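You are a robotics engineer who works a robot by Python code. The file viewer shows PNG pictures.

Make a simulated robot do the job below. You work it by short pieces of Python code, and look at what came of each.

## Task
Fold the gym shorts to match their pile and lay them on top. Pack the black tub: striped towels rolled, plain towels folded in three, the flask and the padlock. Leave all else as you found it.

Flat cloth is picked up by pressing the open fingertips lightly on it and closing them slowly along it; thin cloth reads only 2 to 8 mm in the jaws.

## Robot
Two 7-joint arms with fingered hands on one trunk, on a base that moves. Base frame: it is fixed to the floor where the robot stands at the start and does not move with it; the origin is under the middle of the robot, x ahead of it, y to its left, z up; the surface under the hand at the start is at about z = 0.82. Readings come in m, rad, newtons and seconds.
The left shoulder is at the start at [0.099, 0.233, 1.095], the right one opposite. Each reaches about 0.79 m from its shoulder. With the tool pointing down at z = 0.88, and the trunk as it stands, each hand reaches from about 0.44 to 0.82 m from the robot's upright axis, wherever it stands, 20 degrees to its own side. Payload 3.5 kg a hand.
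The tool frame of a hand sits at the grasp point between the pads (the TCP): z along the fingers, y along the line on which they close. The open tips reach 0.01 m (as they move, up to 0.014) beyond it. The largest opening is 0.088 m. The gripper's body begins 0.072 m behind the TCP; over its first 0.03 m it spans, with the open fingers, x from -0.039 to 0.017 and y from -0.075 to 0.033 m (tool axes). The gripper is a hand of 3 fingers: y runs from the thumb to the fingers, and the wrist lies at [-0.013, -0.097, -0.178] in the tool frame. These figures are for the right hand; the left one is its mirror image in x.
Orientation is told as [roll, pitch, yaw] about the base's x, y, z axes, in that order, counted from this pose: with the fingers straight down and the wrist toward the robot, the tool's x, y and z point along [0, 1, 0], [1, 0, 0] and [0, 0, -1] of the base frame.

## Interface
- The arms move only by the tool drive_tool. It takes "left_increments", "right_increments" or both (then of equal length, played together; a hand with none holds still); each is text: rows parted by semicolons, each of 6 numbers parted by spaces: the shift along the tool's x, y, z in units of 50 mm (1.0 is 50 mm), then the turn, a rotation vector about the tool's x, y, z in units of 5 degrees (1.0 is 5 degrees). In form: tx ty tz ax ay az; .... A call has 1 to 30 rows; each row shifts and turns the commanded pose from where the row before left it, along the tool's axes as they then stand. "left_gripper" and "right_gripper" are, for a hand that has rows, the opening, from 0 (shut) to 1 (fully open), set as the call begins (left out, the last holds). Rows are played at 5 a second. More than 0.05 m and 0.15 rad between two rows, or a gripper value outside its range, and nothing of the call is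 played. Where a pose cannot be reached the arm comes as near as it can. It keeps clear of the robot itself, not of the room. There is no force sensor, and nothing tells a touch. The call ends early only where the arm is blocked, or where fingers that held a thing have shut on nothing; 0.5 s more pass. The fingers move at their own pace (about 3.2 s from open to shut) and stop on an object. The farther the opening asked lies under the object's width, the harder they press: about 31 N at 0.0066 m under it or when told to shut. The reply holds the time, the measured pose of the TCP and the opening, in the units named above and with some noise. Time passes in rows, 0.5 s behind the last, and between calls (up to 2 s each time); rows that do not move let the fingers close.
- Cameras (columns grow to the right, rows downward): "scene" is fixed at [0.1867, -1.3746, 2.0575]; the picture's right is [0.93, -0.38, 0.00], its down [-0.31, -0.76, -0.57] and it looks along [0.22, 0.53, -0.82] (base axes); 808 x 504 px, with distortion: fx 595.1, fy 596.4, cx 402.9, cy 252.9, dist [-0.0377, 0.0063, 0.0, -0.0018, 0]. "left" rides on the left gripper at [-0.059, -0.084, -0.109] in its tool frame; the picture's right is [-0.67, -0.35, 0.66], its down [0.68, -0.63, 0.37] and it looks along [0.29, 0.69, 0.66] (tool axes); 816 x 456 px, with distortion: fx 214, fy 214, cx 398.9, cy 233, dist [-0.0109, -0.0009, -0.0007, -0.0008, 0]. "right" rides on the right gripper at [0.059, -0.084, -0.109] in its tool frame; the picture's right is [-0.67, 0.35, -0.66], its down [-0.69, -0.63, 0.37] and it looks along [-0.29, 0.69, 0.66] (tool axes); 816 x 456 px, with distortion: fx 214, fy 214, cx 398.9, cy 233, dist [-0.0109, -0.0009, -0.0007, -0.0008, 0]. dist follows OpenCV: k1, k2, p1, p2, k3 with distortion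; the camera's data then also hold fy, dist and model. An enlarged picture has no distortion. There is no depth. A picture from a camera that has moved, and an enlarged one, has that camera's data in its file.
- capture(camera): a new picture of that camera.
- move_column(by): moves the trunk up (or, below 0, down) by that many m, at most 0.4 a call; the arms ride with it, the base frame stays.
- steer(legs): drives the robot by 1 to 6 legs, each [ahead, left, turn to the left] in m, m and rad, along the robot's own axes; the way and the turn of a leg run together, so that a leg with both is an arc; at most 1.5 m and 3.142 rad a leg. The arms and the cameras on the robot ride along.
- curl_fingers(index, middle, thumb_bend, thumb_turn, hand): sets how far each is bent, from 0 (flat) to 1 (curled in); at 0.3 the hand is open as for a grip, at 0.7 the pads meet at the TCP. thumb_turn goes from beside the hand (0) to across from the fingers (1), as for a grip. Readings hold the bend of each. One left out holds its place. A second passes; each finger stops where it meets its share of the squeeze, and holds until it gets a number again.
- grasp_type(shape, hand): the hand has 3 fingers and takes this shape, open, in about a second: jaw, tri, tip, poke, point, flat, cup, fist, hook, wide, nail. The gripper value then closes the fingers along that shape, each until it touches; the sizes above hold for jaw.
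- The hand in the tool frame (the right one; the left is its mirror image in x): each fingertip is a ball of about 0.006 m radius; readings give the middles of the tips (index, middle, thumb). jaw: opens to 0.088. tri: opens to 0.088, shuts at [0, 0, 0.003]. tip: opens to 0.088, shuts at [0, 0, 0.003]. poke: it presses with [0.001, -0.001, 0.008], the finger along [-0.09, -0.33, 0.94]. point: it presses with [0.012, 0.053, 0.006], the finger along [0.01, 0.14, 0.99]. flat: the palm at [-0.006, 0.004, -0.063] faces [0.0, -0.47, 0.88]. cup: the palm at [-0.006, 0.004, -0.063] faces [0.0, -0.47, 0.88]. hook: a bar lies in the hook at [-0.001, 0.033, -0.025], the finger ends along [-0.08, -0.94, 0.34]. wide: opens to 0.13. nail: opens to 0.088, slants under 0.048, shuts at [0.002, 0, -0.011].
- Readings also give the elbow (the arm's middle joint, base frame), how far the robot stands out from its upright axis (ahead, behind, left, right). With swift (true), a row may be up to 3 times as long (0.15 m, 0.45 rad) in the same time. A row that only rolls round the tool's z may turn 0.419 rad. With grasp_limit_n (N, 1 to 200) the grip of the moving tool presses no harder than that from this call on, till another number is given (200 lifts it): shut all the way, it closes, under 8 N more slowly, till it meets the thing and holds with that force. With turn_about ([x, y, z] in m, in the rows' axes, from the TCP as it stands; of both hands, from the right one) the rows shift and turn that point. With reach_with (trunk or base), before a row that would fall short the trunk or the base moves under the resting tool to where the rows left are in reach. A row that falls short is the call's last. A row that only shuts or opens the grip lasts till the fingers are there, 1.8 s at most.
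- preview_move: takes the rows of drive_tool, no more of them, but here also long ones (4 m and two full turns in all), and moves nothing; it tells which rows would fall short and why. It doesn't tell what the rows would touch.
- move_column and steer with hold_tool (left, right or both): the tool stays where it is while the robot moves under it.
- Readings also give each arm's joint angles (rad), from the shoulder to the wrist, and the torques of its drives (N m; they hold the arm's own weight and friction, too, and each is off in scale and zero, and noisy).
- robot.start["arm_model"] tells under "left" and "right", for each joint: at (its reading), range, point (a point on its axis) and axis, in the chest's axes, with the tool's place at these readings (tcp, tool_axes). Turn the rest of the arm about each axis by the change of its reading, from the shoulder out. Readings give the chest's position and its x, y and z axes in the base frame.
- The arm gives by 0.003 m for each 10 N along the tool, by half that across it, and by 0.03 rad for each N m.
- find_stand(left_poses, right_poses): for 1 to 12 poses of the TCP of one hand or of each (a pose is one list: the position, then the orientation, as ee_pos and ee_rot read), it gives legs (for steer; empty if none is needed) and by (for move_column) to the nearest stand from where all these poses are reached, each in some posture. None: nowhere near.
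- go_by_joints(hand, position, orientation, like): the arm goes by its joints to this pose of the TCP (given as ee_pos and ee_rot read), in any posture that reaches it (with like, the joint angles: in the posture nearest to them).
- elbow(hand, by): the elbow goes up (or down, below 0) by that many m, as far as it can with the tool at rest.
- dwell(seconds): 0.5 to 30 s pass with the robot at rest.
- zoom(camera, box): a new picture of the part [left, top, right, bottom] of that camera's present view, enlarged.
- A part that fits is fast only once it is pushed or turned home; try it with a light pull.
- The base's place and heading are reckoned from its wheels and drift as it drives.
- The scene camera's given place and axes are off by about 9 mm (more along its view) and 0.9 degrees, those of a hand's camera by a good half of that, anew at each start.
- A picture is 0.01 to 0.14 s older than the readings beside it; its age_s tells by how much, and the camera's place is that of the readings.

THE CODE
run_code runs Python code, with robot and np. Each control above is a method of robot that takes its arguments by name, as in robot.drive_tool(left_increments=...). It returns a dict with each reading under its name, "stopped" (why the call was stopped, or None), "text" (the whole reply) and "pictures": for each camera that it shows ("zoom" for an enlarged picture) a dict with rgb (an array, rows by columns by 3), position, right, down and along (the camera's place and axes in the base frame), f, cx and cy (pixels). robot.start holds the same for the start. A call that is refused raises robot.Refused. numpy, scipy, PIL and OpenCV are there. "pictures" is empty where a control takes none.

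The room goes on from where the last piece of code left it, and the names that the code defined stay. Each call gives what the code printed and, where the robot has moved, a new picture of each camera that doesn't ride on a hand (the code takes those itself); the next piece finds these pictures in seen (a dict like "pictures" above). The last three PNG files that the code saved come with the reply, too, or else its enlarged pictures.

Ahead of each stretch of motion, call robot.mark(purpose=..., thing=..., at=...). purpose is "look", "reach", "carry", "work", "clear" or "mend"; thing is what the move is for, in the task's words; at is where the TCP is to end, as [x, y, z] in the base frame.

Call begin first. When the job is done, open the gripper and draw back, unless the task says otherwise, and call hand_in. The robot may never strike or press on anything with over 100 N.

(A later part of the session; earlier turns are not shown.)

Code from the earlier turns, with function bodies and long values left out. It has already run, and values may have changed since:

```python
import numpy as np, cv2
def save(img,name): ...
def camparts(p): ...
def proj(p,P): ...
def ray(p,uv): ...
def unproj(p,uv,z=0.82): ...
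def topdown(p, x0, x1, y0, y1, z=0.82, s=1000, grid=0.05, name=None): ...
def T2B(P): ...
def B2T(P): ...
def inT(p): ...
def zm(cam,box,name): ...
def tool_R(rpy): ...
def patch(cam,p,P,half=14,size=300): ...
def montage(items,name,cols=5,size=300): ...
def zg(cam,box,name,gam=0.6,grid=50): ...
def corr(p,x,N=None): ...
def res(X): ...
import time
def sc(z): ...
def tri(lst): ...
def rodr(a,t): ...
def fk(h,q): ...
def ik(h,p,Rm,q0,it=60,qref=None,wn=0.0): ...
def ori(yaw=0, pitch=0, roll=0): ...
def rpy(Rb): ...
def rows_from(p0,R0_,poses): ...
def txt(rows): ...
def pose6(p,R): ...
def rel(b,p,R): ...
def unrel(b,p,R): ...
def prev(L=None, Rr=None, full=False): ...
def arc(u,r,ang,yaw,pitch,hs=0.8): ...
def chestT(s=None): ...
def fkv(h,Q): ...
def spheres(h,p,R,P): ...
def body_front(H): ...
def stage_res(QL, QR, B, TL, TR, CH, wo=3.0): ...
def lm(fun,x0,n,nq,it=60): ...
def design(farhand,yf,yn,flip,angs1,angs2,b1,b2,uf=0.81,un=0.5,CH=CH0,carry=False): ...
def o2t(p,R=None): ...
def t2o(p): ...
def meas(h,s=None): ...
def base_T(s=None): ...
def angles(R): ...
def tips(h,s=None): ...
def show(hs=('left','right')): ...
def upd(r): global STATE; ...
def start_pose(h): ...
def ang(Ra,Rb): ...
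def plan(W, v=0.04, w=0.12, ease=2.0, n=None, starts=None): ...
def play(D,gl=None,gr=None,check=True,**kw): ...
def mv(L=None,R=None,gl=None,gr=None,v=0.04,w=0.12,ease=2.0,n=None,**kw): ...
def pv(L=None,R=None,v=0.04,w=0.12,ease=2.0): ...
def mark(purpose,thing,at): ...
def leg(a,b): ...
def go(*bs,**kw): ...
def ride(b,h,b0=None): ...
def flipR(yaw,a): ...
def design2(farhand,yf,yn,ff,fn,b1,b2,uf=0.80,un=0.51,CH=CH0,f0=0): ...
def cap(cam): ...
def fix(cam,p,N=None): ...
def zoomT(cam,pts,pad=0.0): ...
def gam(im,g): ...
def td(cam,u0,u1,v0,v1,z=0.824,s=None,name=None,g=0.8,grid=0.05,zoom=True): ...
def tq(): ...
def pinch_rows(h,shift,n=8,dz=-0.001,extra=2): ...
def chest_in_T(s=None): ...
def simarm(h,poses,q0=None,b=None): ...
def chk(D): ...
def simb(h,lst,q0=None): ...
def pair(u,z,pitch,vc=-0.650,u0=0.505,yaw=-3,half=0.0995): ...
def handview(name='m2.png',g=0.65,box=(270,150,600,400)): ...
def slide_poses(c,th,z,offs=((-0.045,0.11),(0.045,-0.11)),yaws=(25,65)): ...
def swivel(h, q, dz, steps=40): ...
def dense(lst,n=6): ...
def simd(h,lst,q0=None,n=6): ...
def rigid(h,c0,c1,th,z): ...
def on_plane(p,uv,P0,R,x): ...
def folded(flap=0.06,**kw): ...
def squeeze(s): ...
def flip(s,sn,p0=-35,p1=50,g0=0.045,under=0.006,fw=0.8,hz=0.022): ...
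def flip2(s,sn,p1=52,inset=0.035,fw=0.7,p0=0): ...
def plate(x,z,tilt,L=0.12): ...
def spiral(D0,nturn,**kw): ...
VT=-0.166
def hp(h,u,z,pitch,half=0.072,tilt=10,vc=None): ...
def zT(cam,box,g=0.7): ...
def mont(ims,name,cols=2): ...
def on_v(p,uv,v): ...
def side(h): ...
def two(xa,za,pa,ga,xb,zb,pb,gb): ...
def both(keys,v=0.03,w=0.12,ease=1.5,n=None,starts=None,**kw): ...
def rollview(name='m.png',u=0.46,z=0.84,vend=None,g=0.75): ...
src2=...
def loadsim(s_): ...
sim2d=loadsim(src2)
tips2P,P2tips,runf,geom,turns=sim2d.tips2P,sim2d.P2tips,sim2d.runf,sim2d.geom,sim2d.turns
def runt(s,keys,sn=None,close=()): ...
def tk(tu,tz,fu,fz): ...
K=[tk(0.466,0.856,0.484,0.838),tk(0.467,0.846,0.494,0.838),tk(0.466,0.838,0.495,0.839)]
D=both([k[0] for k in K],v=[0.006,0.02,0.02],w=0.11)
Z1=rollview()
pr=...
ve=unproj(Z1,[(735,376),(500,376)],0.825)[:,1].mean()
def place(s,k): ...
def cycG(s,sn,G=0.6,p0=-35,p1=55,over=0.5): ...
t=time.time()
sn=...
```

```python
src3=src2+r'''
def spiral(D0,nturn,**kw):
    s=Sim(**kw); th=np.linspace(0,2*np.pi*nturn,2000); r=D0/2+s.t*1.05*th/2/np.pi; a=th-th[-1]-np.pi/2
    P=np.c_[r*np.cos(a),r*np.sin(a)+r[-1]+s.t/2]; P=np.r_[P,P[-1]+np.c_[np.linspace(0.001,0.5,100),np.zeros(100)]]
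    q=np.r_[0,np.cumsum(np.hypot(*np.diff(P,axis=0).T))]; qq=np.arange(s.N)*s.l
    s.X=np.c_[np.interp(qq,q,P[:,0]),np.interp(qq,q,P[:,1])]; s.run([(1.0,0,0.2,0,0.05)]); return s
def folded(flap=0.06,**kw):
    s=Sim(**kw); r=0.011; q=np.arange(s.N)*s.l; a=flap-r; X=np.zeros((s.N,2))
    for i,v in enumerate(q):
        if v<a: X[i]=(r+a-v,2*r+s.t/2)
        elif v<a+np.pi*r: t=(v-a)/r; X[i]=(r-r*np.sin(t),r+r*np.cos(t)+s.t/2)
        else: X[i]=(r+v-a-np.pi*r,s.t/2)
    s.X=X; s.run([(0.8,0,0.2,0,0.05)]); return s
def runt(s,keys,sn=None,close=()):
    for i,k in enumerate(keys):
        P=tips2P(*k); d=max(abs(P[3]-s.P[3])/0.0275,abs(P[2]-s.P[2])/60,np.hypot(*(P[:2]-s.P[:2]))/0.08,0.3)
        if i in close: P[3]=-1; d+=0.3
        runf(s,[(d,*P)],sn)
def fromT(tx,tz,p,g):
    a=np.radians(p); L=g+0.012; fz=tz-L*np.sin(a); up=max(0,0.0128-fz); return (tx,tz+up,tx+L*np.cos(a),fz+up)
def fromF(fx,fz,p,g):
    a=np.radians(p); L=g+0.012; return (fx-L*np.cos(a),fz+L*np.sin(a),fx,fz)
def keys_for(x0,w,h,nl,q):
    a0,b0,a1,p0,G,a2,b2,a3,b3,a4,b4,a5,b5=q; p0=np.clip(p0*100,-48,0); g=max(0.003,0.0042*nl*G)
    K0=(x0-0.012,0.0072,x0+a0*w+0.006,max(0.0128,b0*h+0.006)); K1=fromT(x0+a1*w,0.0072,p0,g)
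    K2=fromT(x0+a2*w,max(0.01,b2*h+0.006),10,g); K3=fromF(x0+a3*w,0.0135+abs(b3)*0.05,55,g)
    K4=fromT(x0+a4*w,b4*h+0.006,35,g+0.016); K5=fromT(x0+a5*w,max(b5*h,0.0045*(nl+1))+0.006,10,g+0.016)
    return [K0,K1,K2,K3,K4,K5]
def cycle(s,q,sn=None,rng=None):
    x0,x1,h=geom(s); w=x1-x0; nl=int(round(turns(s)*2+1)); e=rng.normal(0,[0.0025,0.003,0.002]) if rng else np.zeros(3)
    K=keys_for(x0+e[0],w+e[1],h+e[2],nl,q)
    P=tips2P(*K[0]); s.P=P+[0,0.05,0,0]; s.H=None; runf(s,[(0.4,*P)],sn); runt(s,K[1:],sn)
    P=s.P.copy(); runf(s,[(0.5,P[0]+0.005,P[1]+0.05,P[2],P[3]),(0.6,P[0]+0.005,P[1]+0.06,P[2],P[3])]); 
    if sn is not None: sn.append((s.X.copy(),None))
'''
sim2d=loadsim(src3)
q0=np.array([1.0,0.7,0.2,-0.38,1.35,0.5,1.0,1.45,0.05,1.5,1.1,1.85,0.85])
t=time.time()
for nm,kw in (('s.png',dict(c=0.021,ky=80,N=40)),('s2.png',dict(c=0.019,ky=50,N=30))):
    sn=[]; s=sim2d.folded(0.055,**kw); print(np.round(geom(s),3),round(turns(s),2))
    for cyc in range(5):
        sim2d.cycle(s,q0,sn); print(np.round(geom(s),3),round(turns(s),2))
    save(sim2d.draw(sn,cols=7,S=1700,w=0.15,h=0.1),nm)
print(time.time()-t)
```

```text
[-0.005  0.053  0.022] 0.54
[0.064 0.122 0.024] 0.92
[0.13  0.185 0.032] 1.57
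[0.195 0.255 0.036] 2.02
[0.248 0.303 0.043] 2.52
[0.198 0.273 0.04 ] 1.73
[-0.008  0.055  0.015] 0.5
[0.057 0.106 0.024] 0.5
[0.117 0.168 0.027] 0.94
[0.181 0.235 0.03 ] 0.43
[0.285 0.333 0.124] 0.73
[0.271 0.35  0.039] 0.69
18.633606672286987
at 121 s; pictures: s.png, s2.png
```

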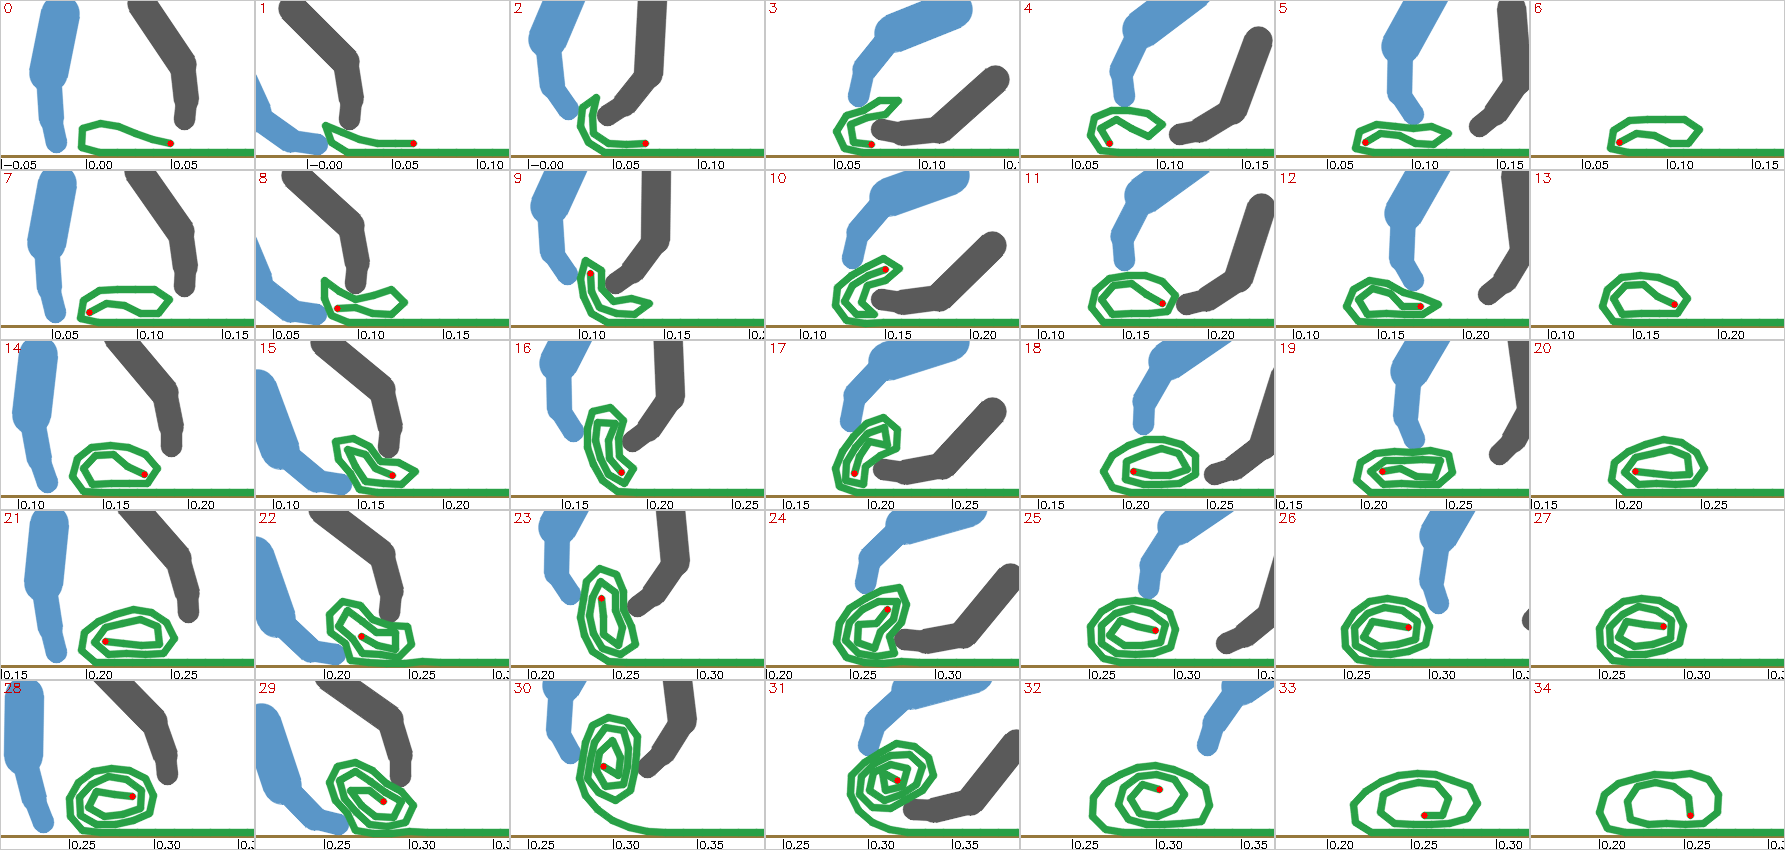

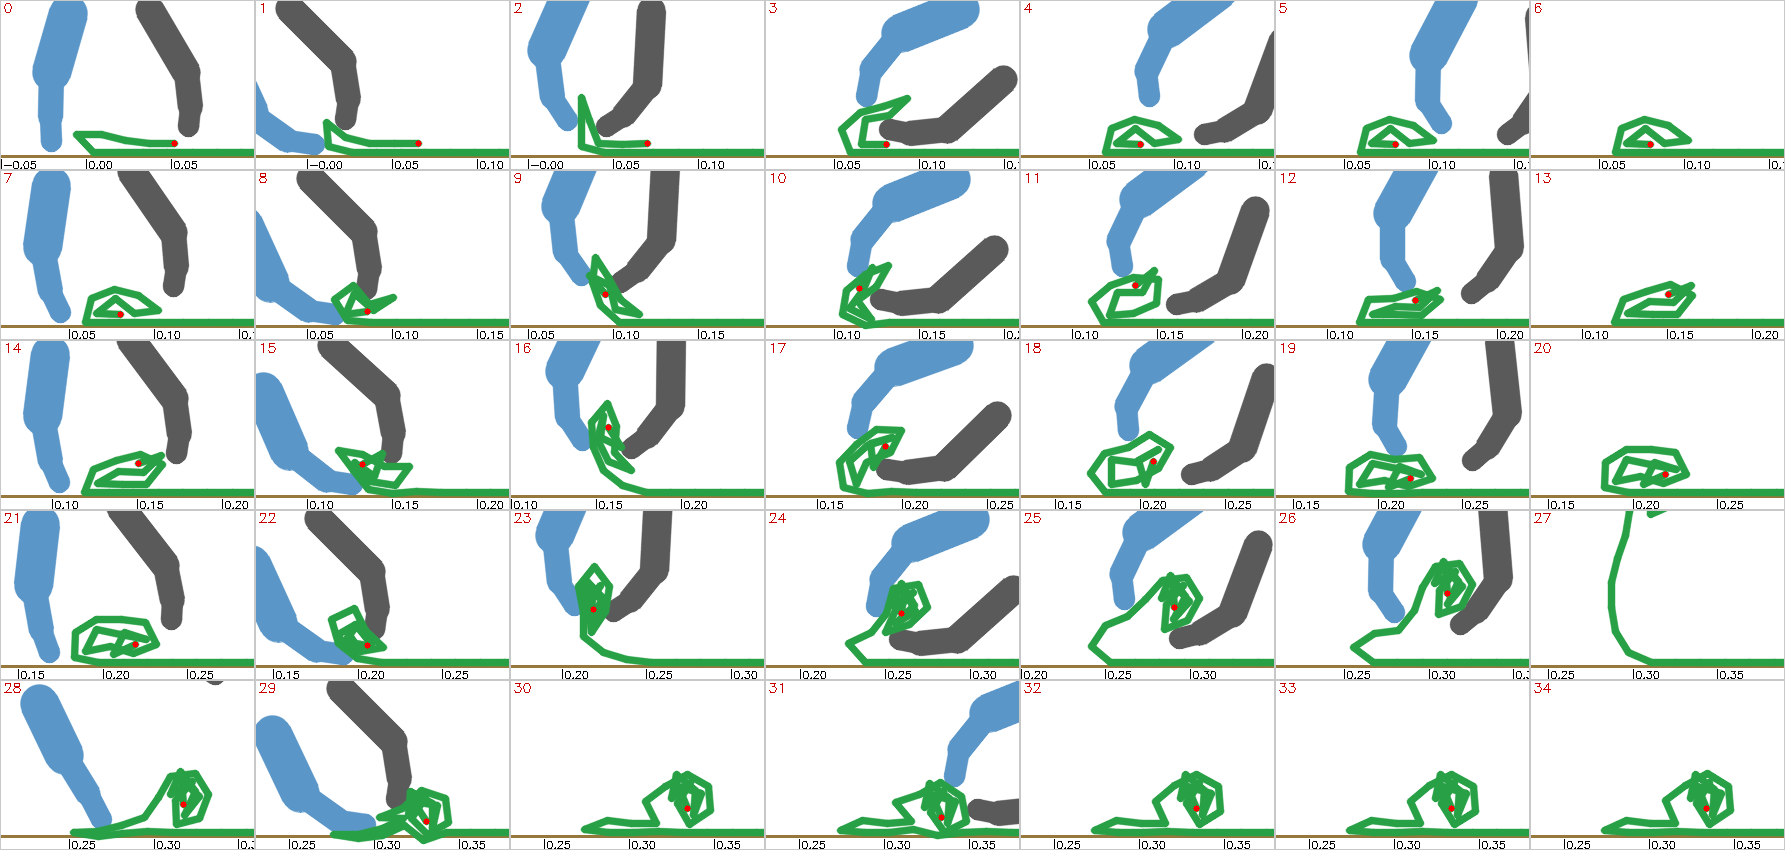

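```python
K=[tk(0.466,0.839,0.526,0.8385),tk(0.459,0.854,0.520,0.850),tk(0.441,0.851,0.502,0.853),tk(0.437,0.8285,0.494,0.851)]
print(K)
mark('reach','green striped towel',hp('left',*K[-1][0])[0])
D=both([k[0] for k in K],v=[0.0027,0.01,0.01,0.01],w=0.11,ease=1.0); chk(D)
play(D,gl=0.56,gr=0.56); show(); print(tips('left'),tips('right'))
Z1=rollview(u=0.48)
```

```text
[((np.float64(0.49602499913198966), np.float64(0.8417498958387584), np.float64(0.47745377730952476)), np.float64(0.0480020832971656)), ((np.float64(0.4896962997276821), np.float64(0.8549935708471509), np.float64(3.7517290705259785)), np.float64(0.0491310068623117)), ((np.float64(0.47140169216953776), np.float64(0.8549983888290996), np.float64(-1.877877447285361)), np.float64(0.049032778078668515)), ((np.float64(0.4643985003957919), np.float64(0.842540465663994), np.float64(-21.54097591853841)), np.float64(0.04928009464744647))]
left n 14 ikerr 0.000 low elbow [0.28 0.23 0.94] low wrist [ 0.31 -0.05  0.97] low cam [ 0.34 -0.13  0.92] end q [ 1.    0.8  -1.06  2.28  0.62 -1.8   2.09] end elbow [0.28 0.23 0.94]
right n 14 ikerr 0.000 low elbow [ 0.3  -0.57  1.  ] low wrist [ 0.31 -0.28  0.97] low cam [ 0.34 -0.2   0.92] end q [ 1.23  0.91 -1.32  2.29  0.66 -1.75  2.32] end elbow [ 0.3  -0.57  1.  ]
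every row is in reach
left [ 0.4641 -0.0945  0.8431] ypr [ -0.1 -21.7 -10. ] gap 0.051  err(mm) [-0.3 -0.5  0.6] q [ 0.99  0.8  -1.05  2.29  0.62 -1.82  2.08] elbow [0.28 0.23 0.93]
right [ 0.464  -0.2381  0.8429] ypr [ -0.1 -21.4  10.3] gap 0.0484  err(mm) [-0.4 -0.1  0.4] q [ 1.22  0.91 -1.3   2.31  0.66 -1.77  2.31] elbow [ 0.3  -0.57  1.  ]
base [-0.027 -0.163 -0.023] t 125.0 stopped None
[[ 0.4942 -0.1007  0.8516]
 [ 0.4947 -0.0861  0.8504]
 [ 0.4365 -0.0945  0.8293]] [[ 0.4927 -0.2322  0.8518]
 [ 0.4939 -0.2468  0.8495]
 [ 0.4345 -0.2373  0.8294]]
tile 507 816
at 125 s; pictures: scene, m.png
```

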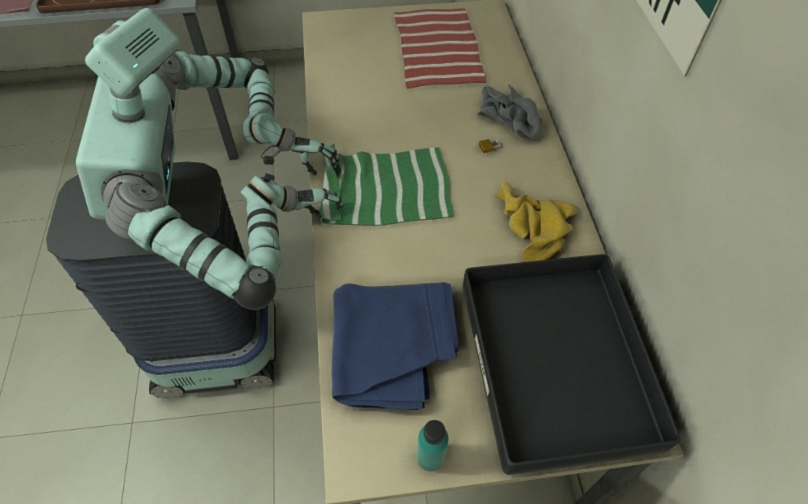

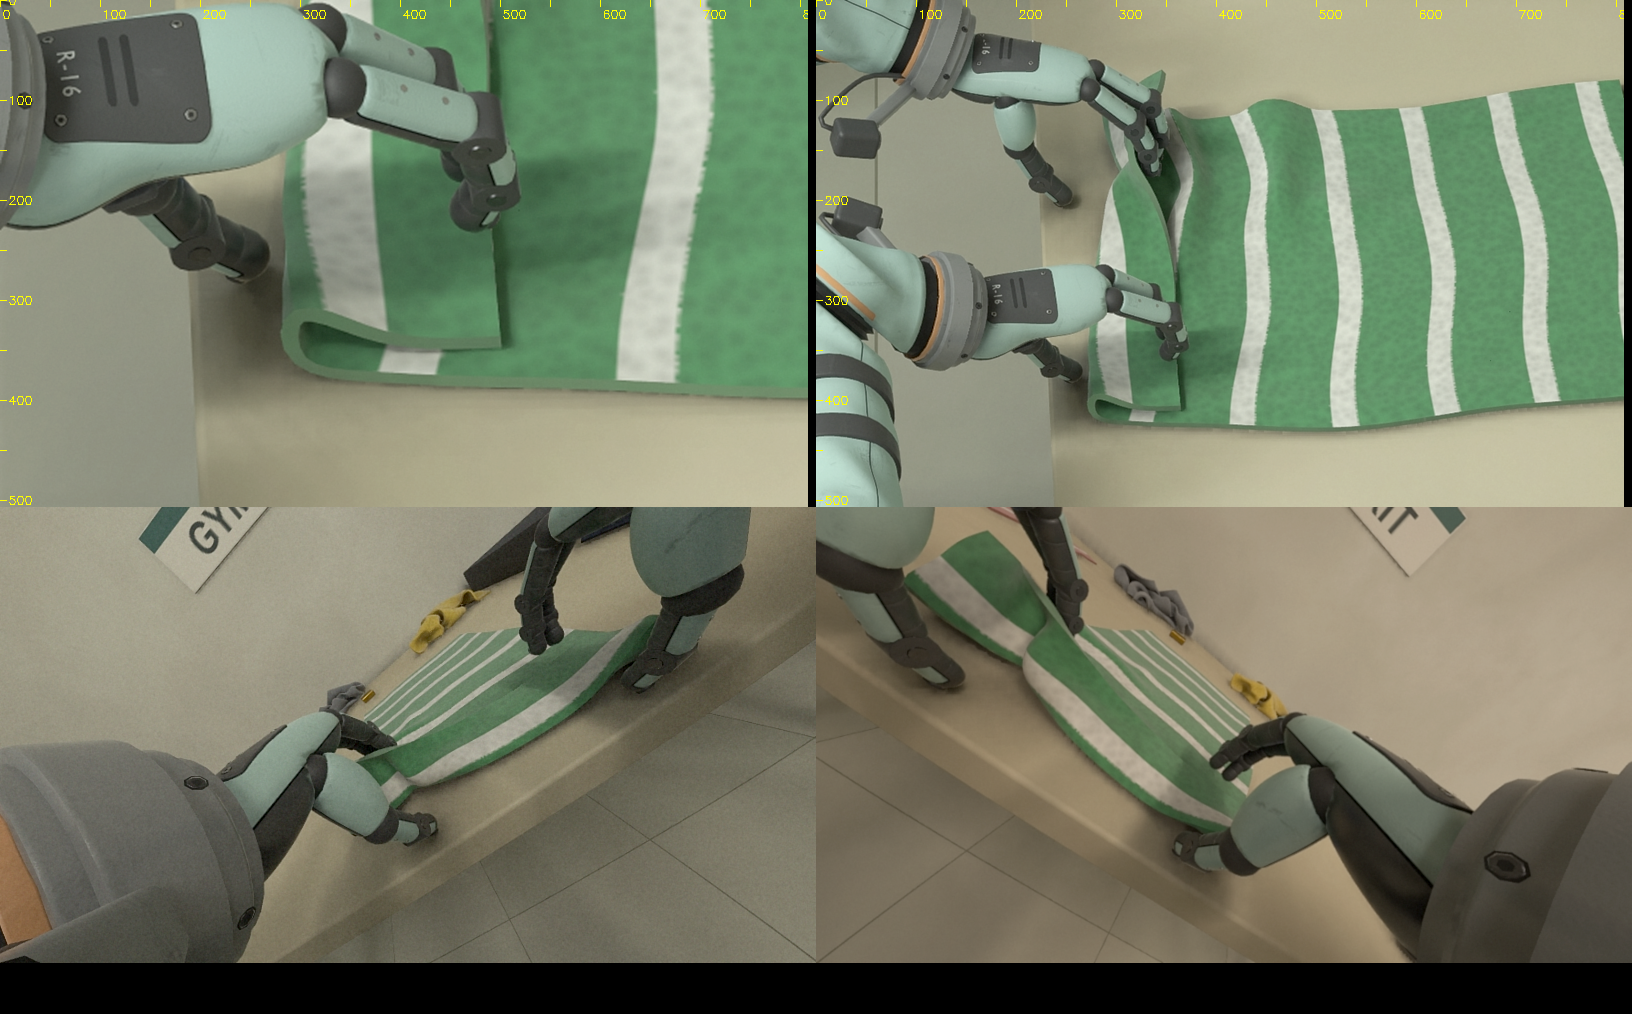

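```python
Z1,a=zT('scene',[305,140,375,190],0.75); Z2,b=zT('right',[70,10,330,220],0.7); Z3,c=zT('left',[320,190,480,340],0.7); d=td('scene',0.40,0.70,-0.32,0.02,z=0.83,s=1650,g=0.8)
mont([a,b,c,d],'m.png')
```

```text
tile 507 816
at 126 s; pictures: m.png
```

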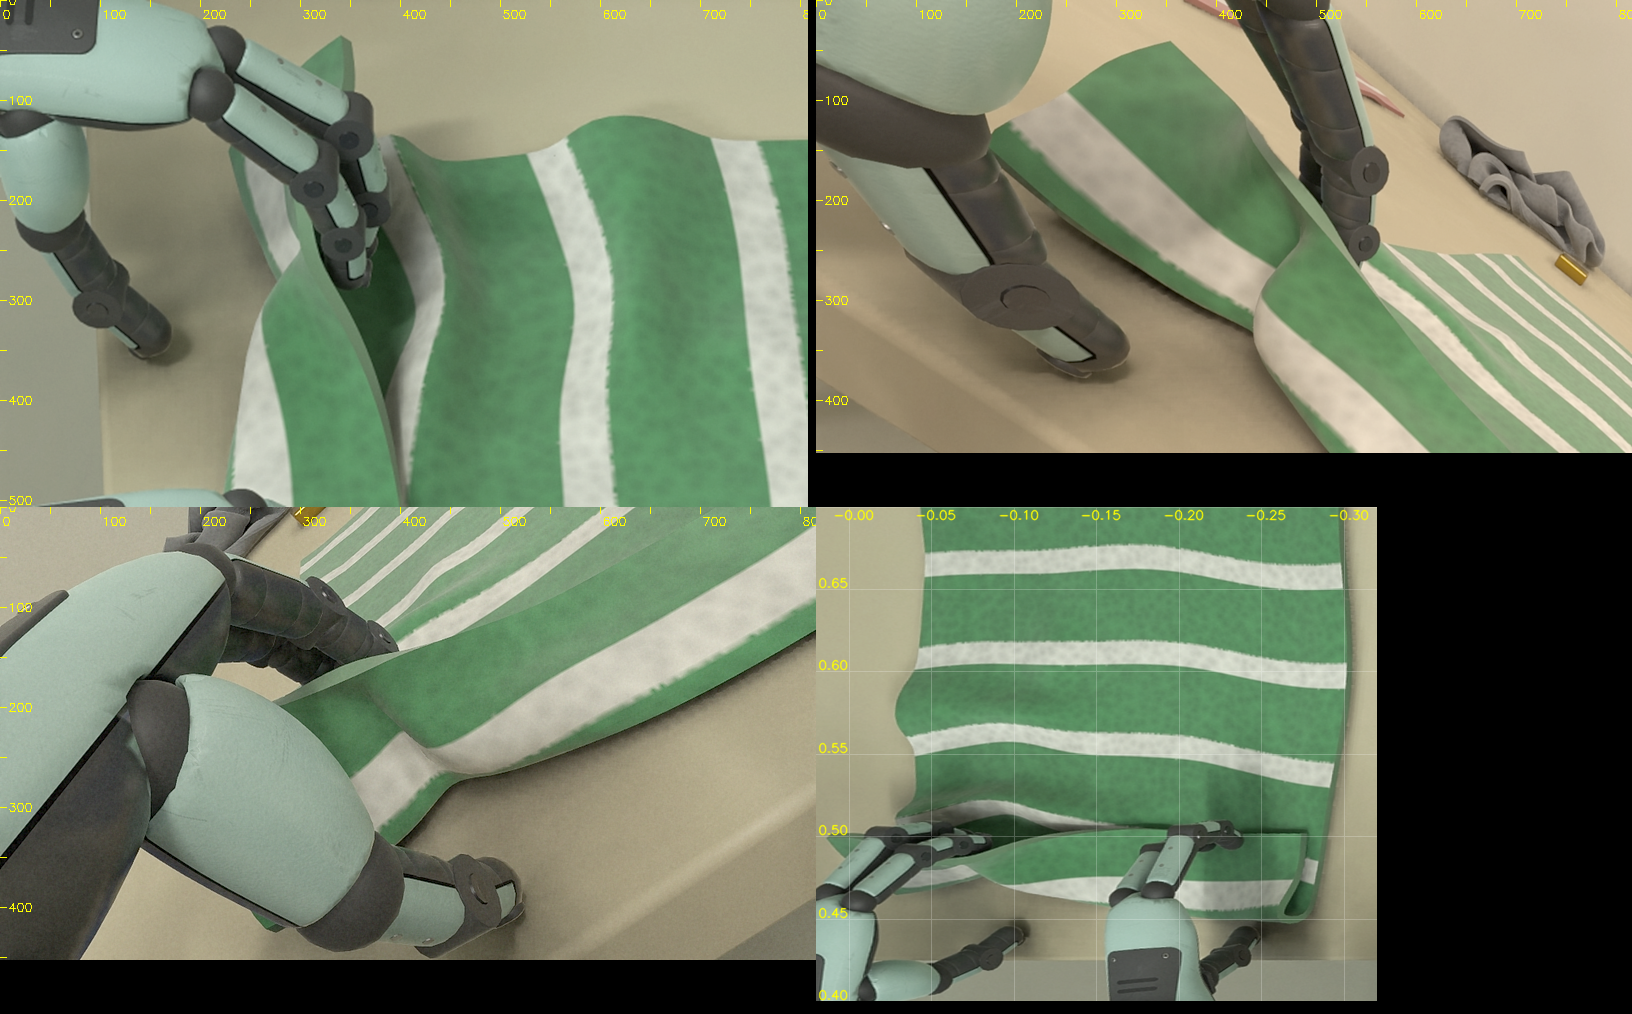

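```python
def one(h,keys,v=0.03,w=0.12,ease=1.5,n=None,starts=None,**kw):
    return plan({h:[hp(h,*k,**kw) for k in keys]},v=v,w=w,ease=ease,n=n,starts=starts)
K=[tk(0.452,0.853,0.514,0.848),tk(0.492,0.855,0.554,0.846),tk(0.50,0.872,0.562,0.868)]
mark('mend','green striped towel',hp('left',*K[-1][0])[0])
D=one('left',[k[0] for k in K],v=0.012,w=0.11,ease=1.0); chk(D)
play(D); show()
def views(u=0.48,name='m.png',g=0.75):
    p=cap('scene'); c=proj(p,[u,VT-0.10,0.84])[0]
    Z1,a=zT('scene',[int(c[0]-38),int(c[1]-26),int(c[0]+38),int(c[1]+22)],g)
    c=proj(p,[u,VT+0.07,0.84])[0]
    Z2,b=zT('scene',[int(c[0]-44),int(c[1]-30),int(c[0]+44),int(c[1]+25)],g)
    d=td('scene',0.39,0.85,VT-0.17,VT+0.19,z=0.83,s=1100,g=0.8)
    l=gam(cap('left')['rgb'],g); r=gam(cap('right')['rgb'],g)
    M=np.zeros((963,2030,3),np.uint8); M[:507,:808]=a; M[:507,816:1624]=b; M[:d.shape[0],1630:1630+d.shape[1]]=d; M[507:,:816]=l; M[507:,816:1632]=r; save(M,name); return Z1,Z2
Z1,Z2=views()
```

```text
left n 11 ikerr 0.000 low elbow [0.28 0.23 0.94] low wrist [ 0.32 -0.05  0.98] low cam [ 0.35 -0.13  0.93] end q [ 1.24  0.75 -0.86  1.85  1.34 -1.77  1.8 ] end elbow [0.32 0.2  0.99]
every row is in reach
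left [ 0.5311 -0.095   0.8736] ypr [ -0.2   3.6 -10. ] gap 0.0487  err(mm) [-0.1 -1.   0.6] q [ 1.25  0.77 -0.87  1.87  1.35 -1.77  1.81] elbow [0.32 0.2  0.99]
right [ 0.4641 -0.2382  0.8429] ypr [ -0.1 -21.4  10.3] gap 0.0484  err(mm) [-0.3 -0.2  0.4] q [ 1.22  0.91 -1.3   2.31  0.67 -1.78  2.31] elbow [ 0.3  -0.57  1.  ]
base [-0.027 -0.163 -0.023] t 128.8 stopped None
at 129 s; pictures: scene
```

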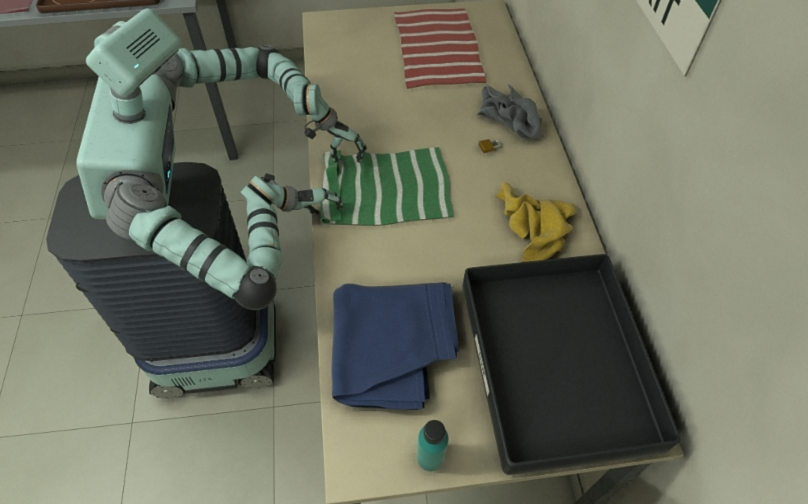

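```python
def views(u=0.48,name='m.png',g=0.75):
    p=cap('scene'); c=proj(p,[u,VT-0.10,0.84])[0]
    Z1,a=zT('scene',[int(c[0]-38),int(c[1]-26),int(c[0]+38),int(c[1]+22)],g)
    c=proj(p,[u,VT+0.07,0.84])[0]
    Z2,b=zT('scene',[int(c[0]-44),int(c[1]-30),int(c[0]+44),int(c[1]+25)],g)
    td('scene',0.39,0.85,VT-0.17,VT+0.19,z=0.83,s=1500,g=0.8,name='t0.png')
    mont([a,b,gam(cap('left')['rgb'],g),gam(cap('right')['rgb'],g)],name); return Z1,Z2
Z1,Z2=views()
```

```text
tile 507 816
at 129 s; pictures: t0.png, m.png
```

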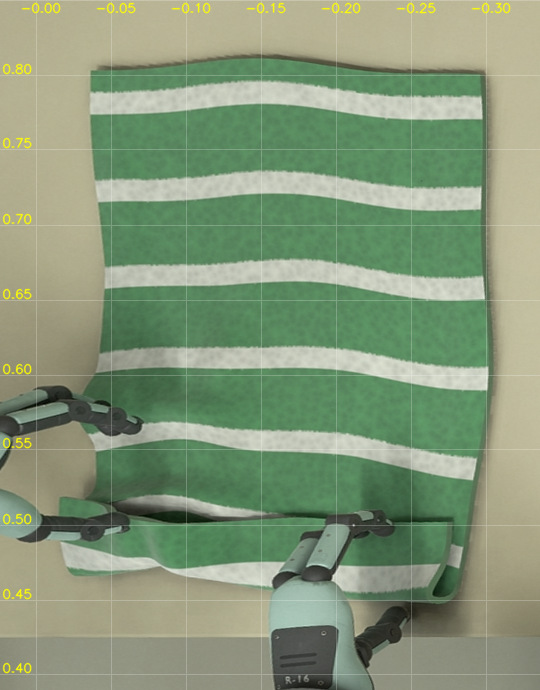

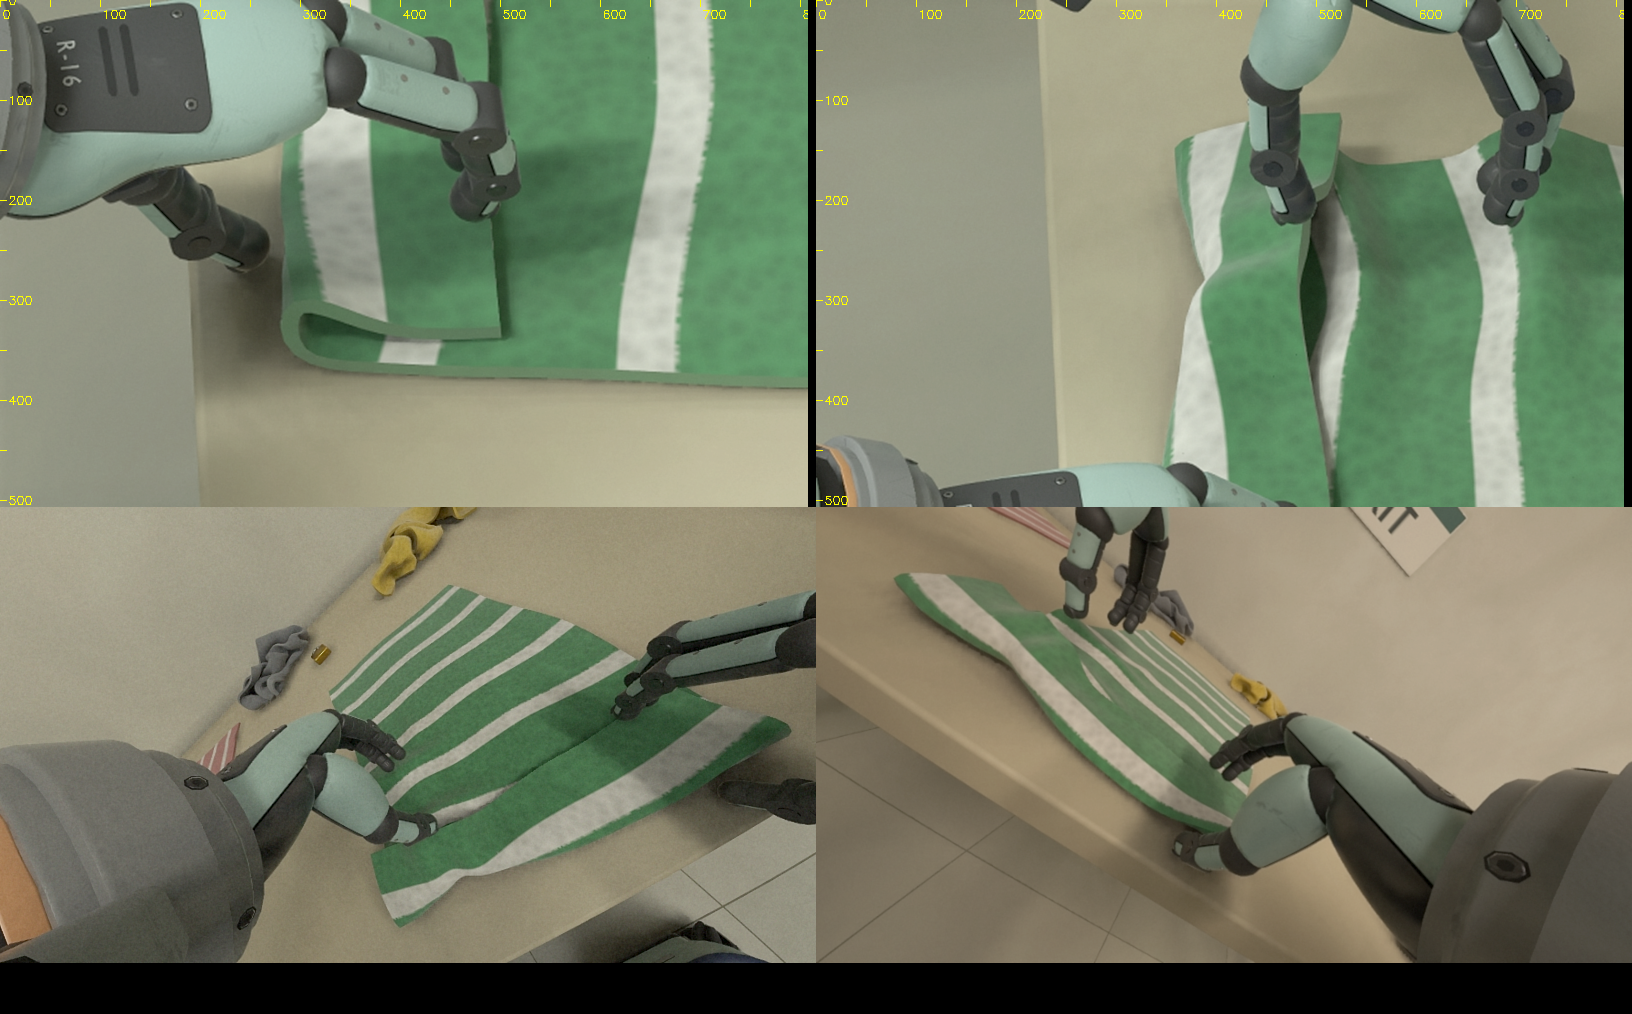

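```python
fromT,fromF=sim2d.fromT,sim2d.fromF
def flipkeys(x0,w,h,nl,xr,pin=0.5,gf=1.0,dz=0.0,fw=0.0):
    # x0,w,h: packet now; xr: where its rear is to land. Heights are above the table.
    g=0.0042*nl*gf; xf=x0+pin*w; zf=max(0.0048*nl+0.007,0.0072+(g+0.012)*np.sin(np.radians(36)))
    pz=np.degrees(np.arcsin((zf-0.0072)/(g+0.012)))
    K0=(x0-0.012,0.0075,xf+0.012,h+0.010); K0b=(x0-0.008,0.0072,xf,zf); K1=fromF(xf,zf,-pz,g)
    leg=(1-pin)*w+0.004+dz; hw=g/2+0.006
    xc=xr+0.5*g+0.006
    K2a=fromT(xc-0.55*leg-hw,0.005+leg*0.95,-12,g); K2=fromT(xc+0.2*leg-hw,0.008+leg,20,g)
    K3=fromF(xr+leg+0.012+fw,0.0138,55,g)
    K4=fromF(xr+w+0.026+fw,0.0138,52,g+0.008)
    return [K0,K0b,K1,K2a,K2,K3,K4]
def simflip(s,sn=None,shift=0.01,**kw):
    x0,x1,h=geom(s); w=x1-x0; nl=int(round(turns(s)*2+1)); K=flipkeys(x0,w,h,nl,x0+shift,**kw)
    P=tips2P(*K[0]); s.P=P+[0,0.05,0,0]; s.H=None; runf(s,[(0.4,*P)]); sim2d.runt(s,K[1:],sn)
    P=s.P.copy(); runf(s,[(0.5,P[0]+0.005,P[1]+0.05,P[2],P[3]),(0.8,P[0]+0.005,P[1]+0.06,P[2],P[3])])
    if sn is not None: sn.append((s.X.copy(),None))
    return np.round([geom(s)[0]-x0,geom(s)[1]-geom(s)[0],geom(s)[2],turns(s)],3)
t=time.time()
for nm,kw,fl in (('s.png',dict(c=0.021,ky=55,N=43),0.053),('s2.png',dict(c=0.019,ky=40,N=43),0.043)):
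    sn=[]; s=sim2d.folded(fl,**kw); print(np.round(geom(s),3),round(turns(s),2))
    for cyc in range(5): print(simflip(s,sn,gf=1.15))
    save(sim2d.draw(sn,cols=7,S=1700,w=0.15,h=0.1),nm)
print(time.time()-t)
```

```text
[-0.007  0.051  0.02 ] 0.53
[0.022 0.054 0.016 0.51 ]
[0.053 0.054 0.017 0.501]
[0.052 0.054 0.016 0.501]
[0.052 0.054 0.016 0.501]
[0.052 0.054 0.016 0.501]
[-0.007  0.042  0.018] 0.53
[0.012 0.045 0.015 0.515]
[0.042 0.045 0.017 0.513]
[0.022 0.045 0.016 0.515]
[0.042 0.045 0.017 0.513]
[0.021 0.045 0.016 0.515]
13.969351768493652
at 129 s; pictures: s.png, s2.png
```

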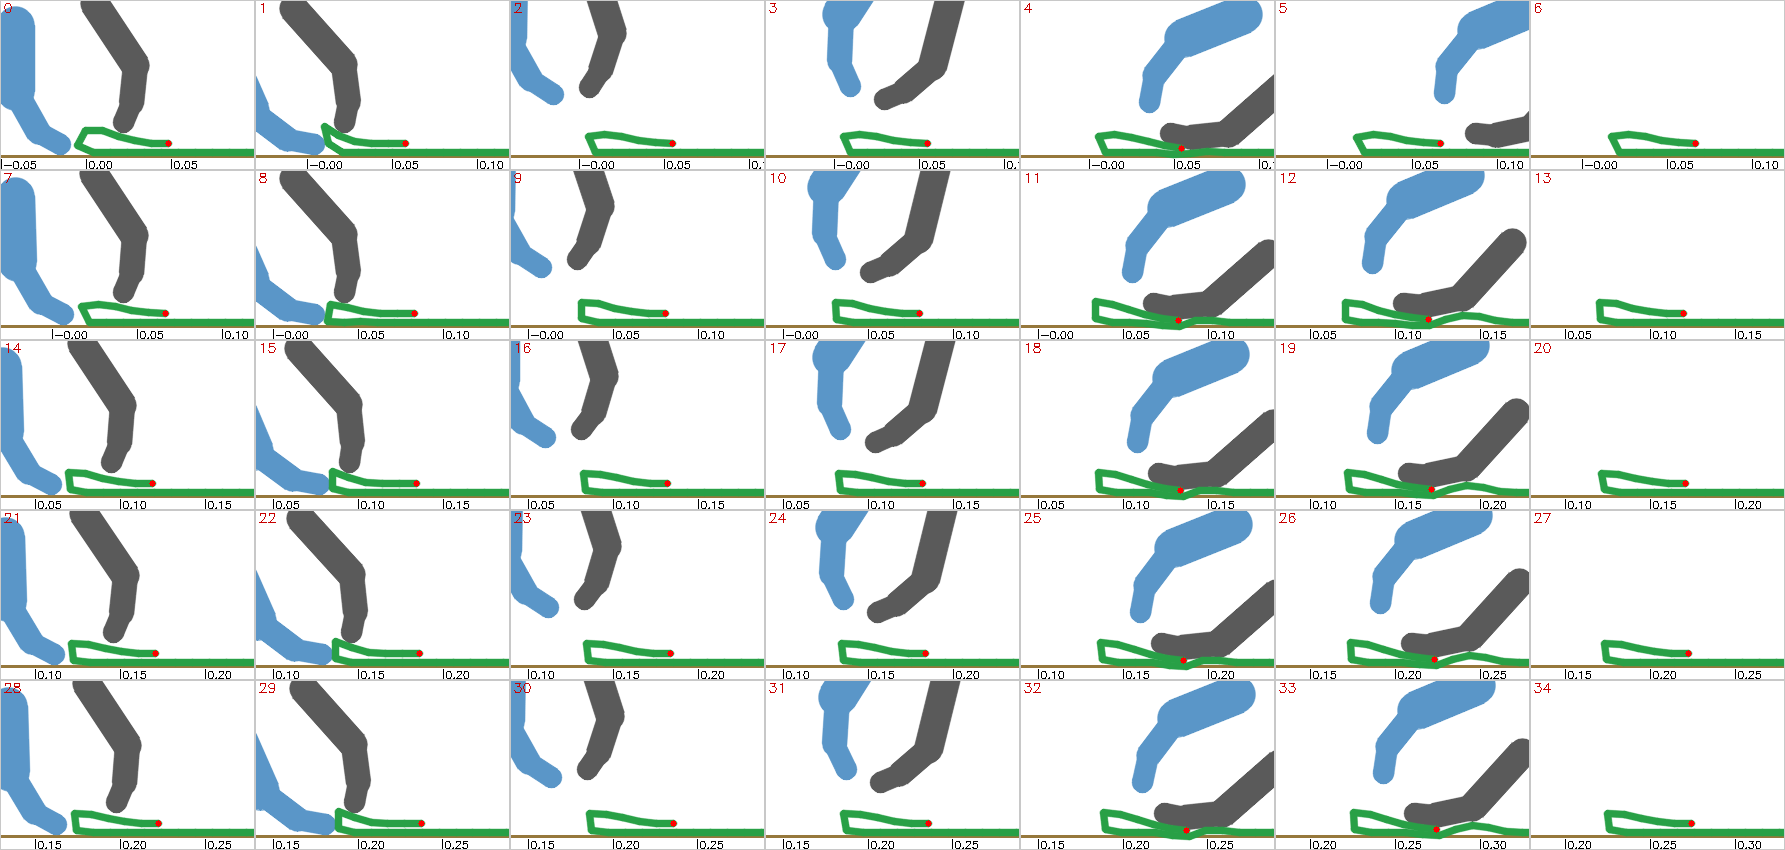

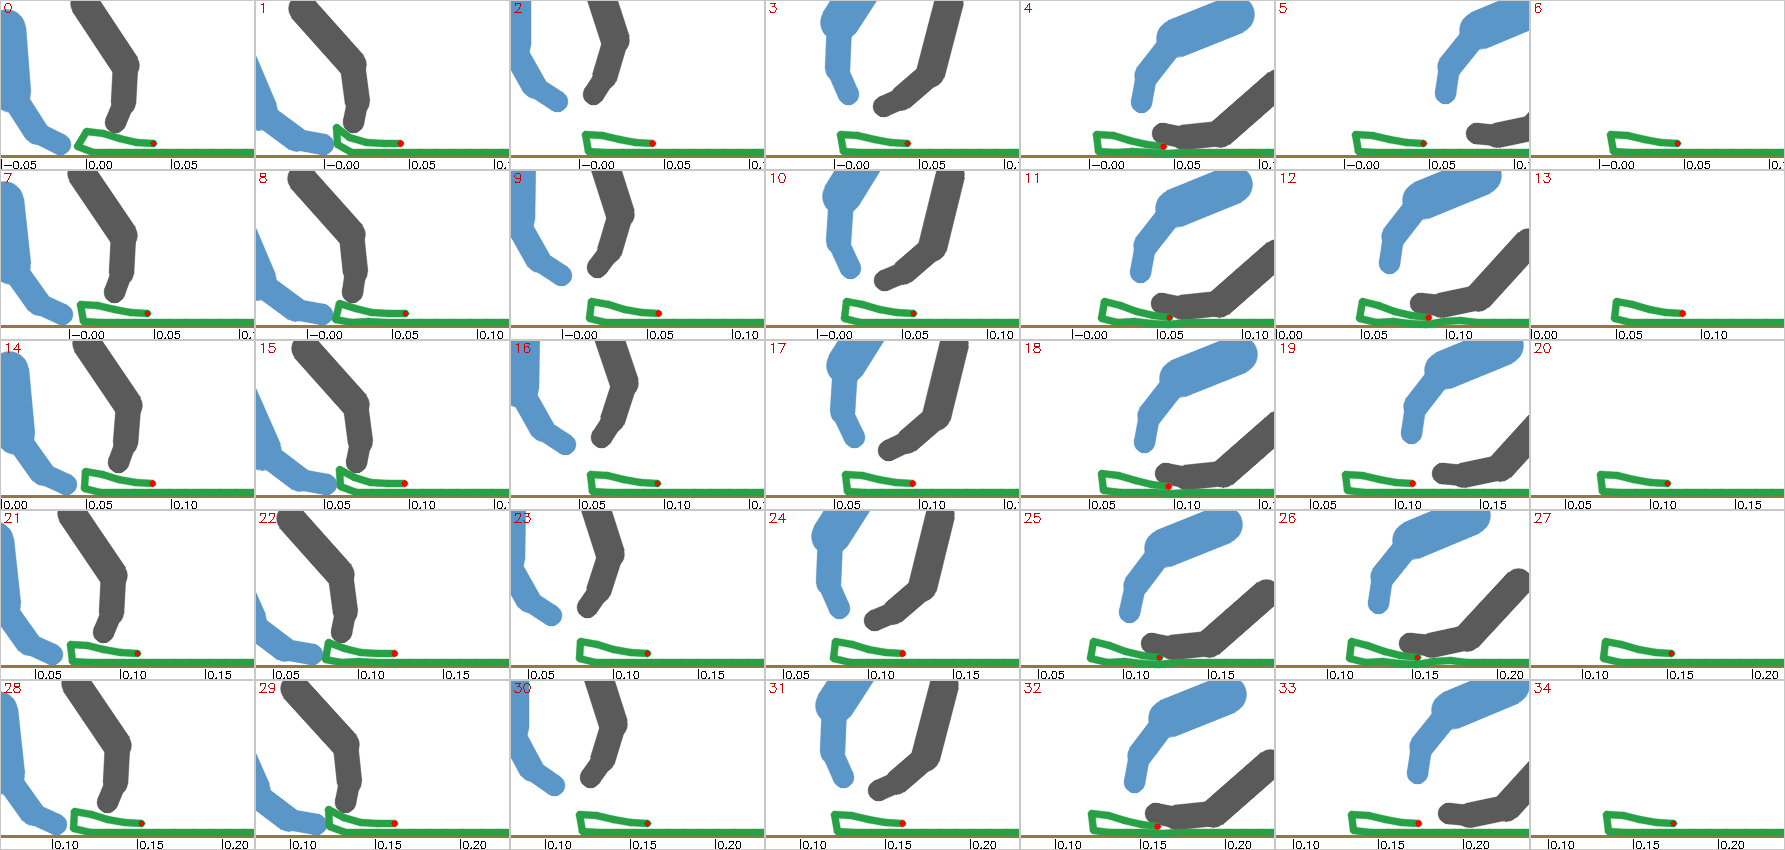

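```python
import inspect
show()
views(u=0.48)
```

```text
left [ 0.5311 -0.095   0.8736] ypr [ -0.2   3.6 -10. ] gap 0.0487  err(mm) [-0.1 -1.   0.6] q [ 1.25  0.77 -0.87  1.87  1.35 -1.77  1.81] elbow [0.32 0.2  0.99]
right [ 0.4641 -0.2382  0.8429] ypr [ -0.1 -21.4  10.3] gap 0.0484  err(mm) [-0.3 -0.2  0.4] q [ 1.22  0.91 -1.3   2.31  0.67 -1.78  2.31] elbow [ 0.3  -0.57  1.  ]
base [-0.027 -0.163 -0.023] t 128.8 stopped None
tile 507 816
at 129 s; pictures: t0.png, m.png
```

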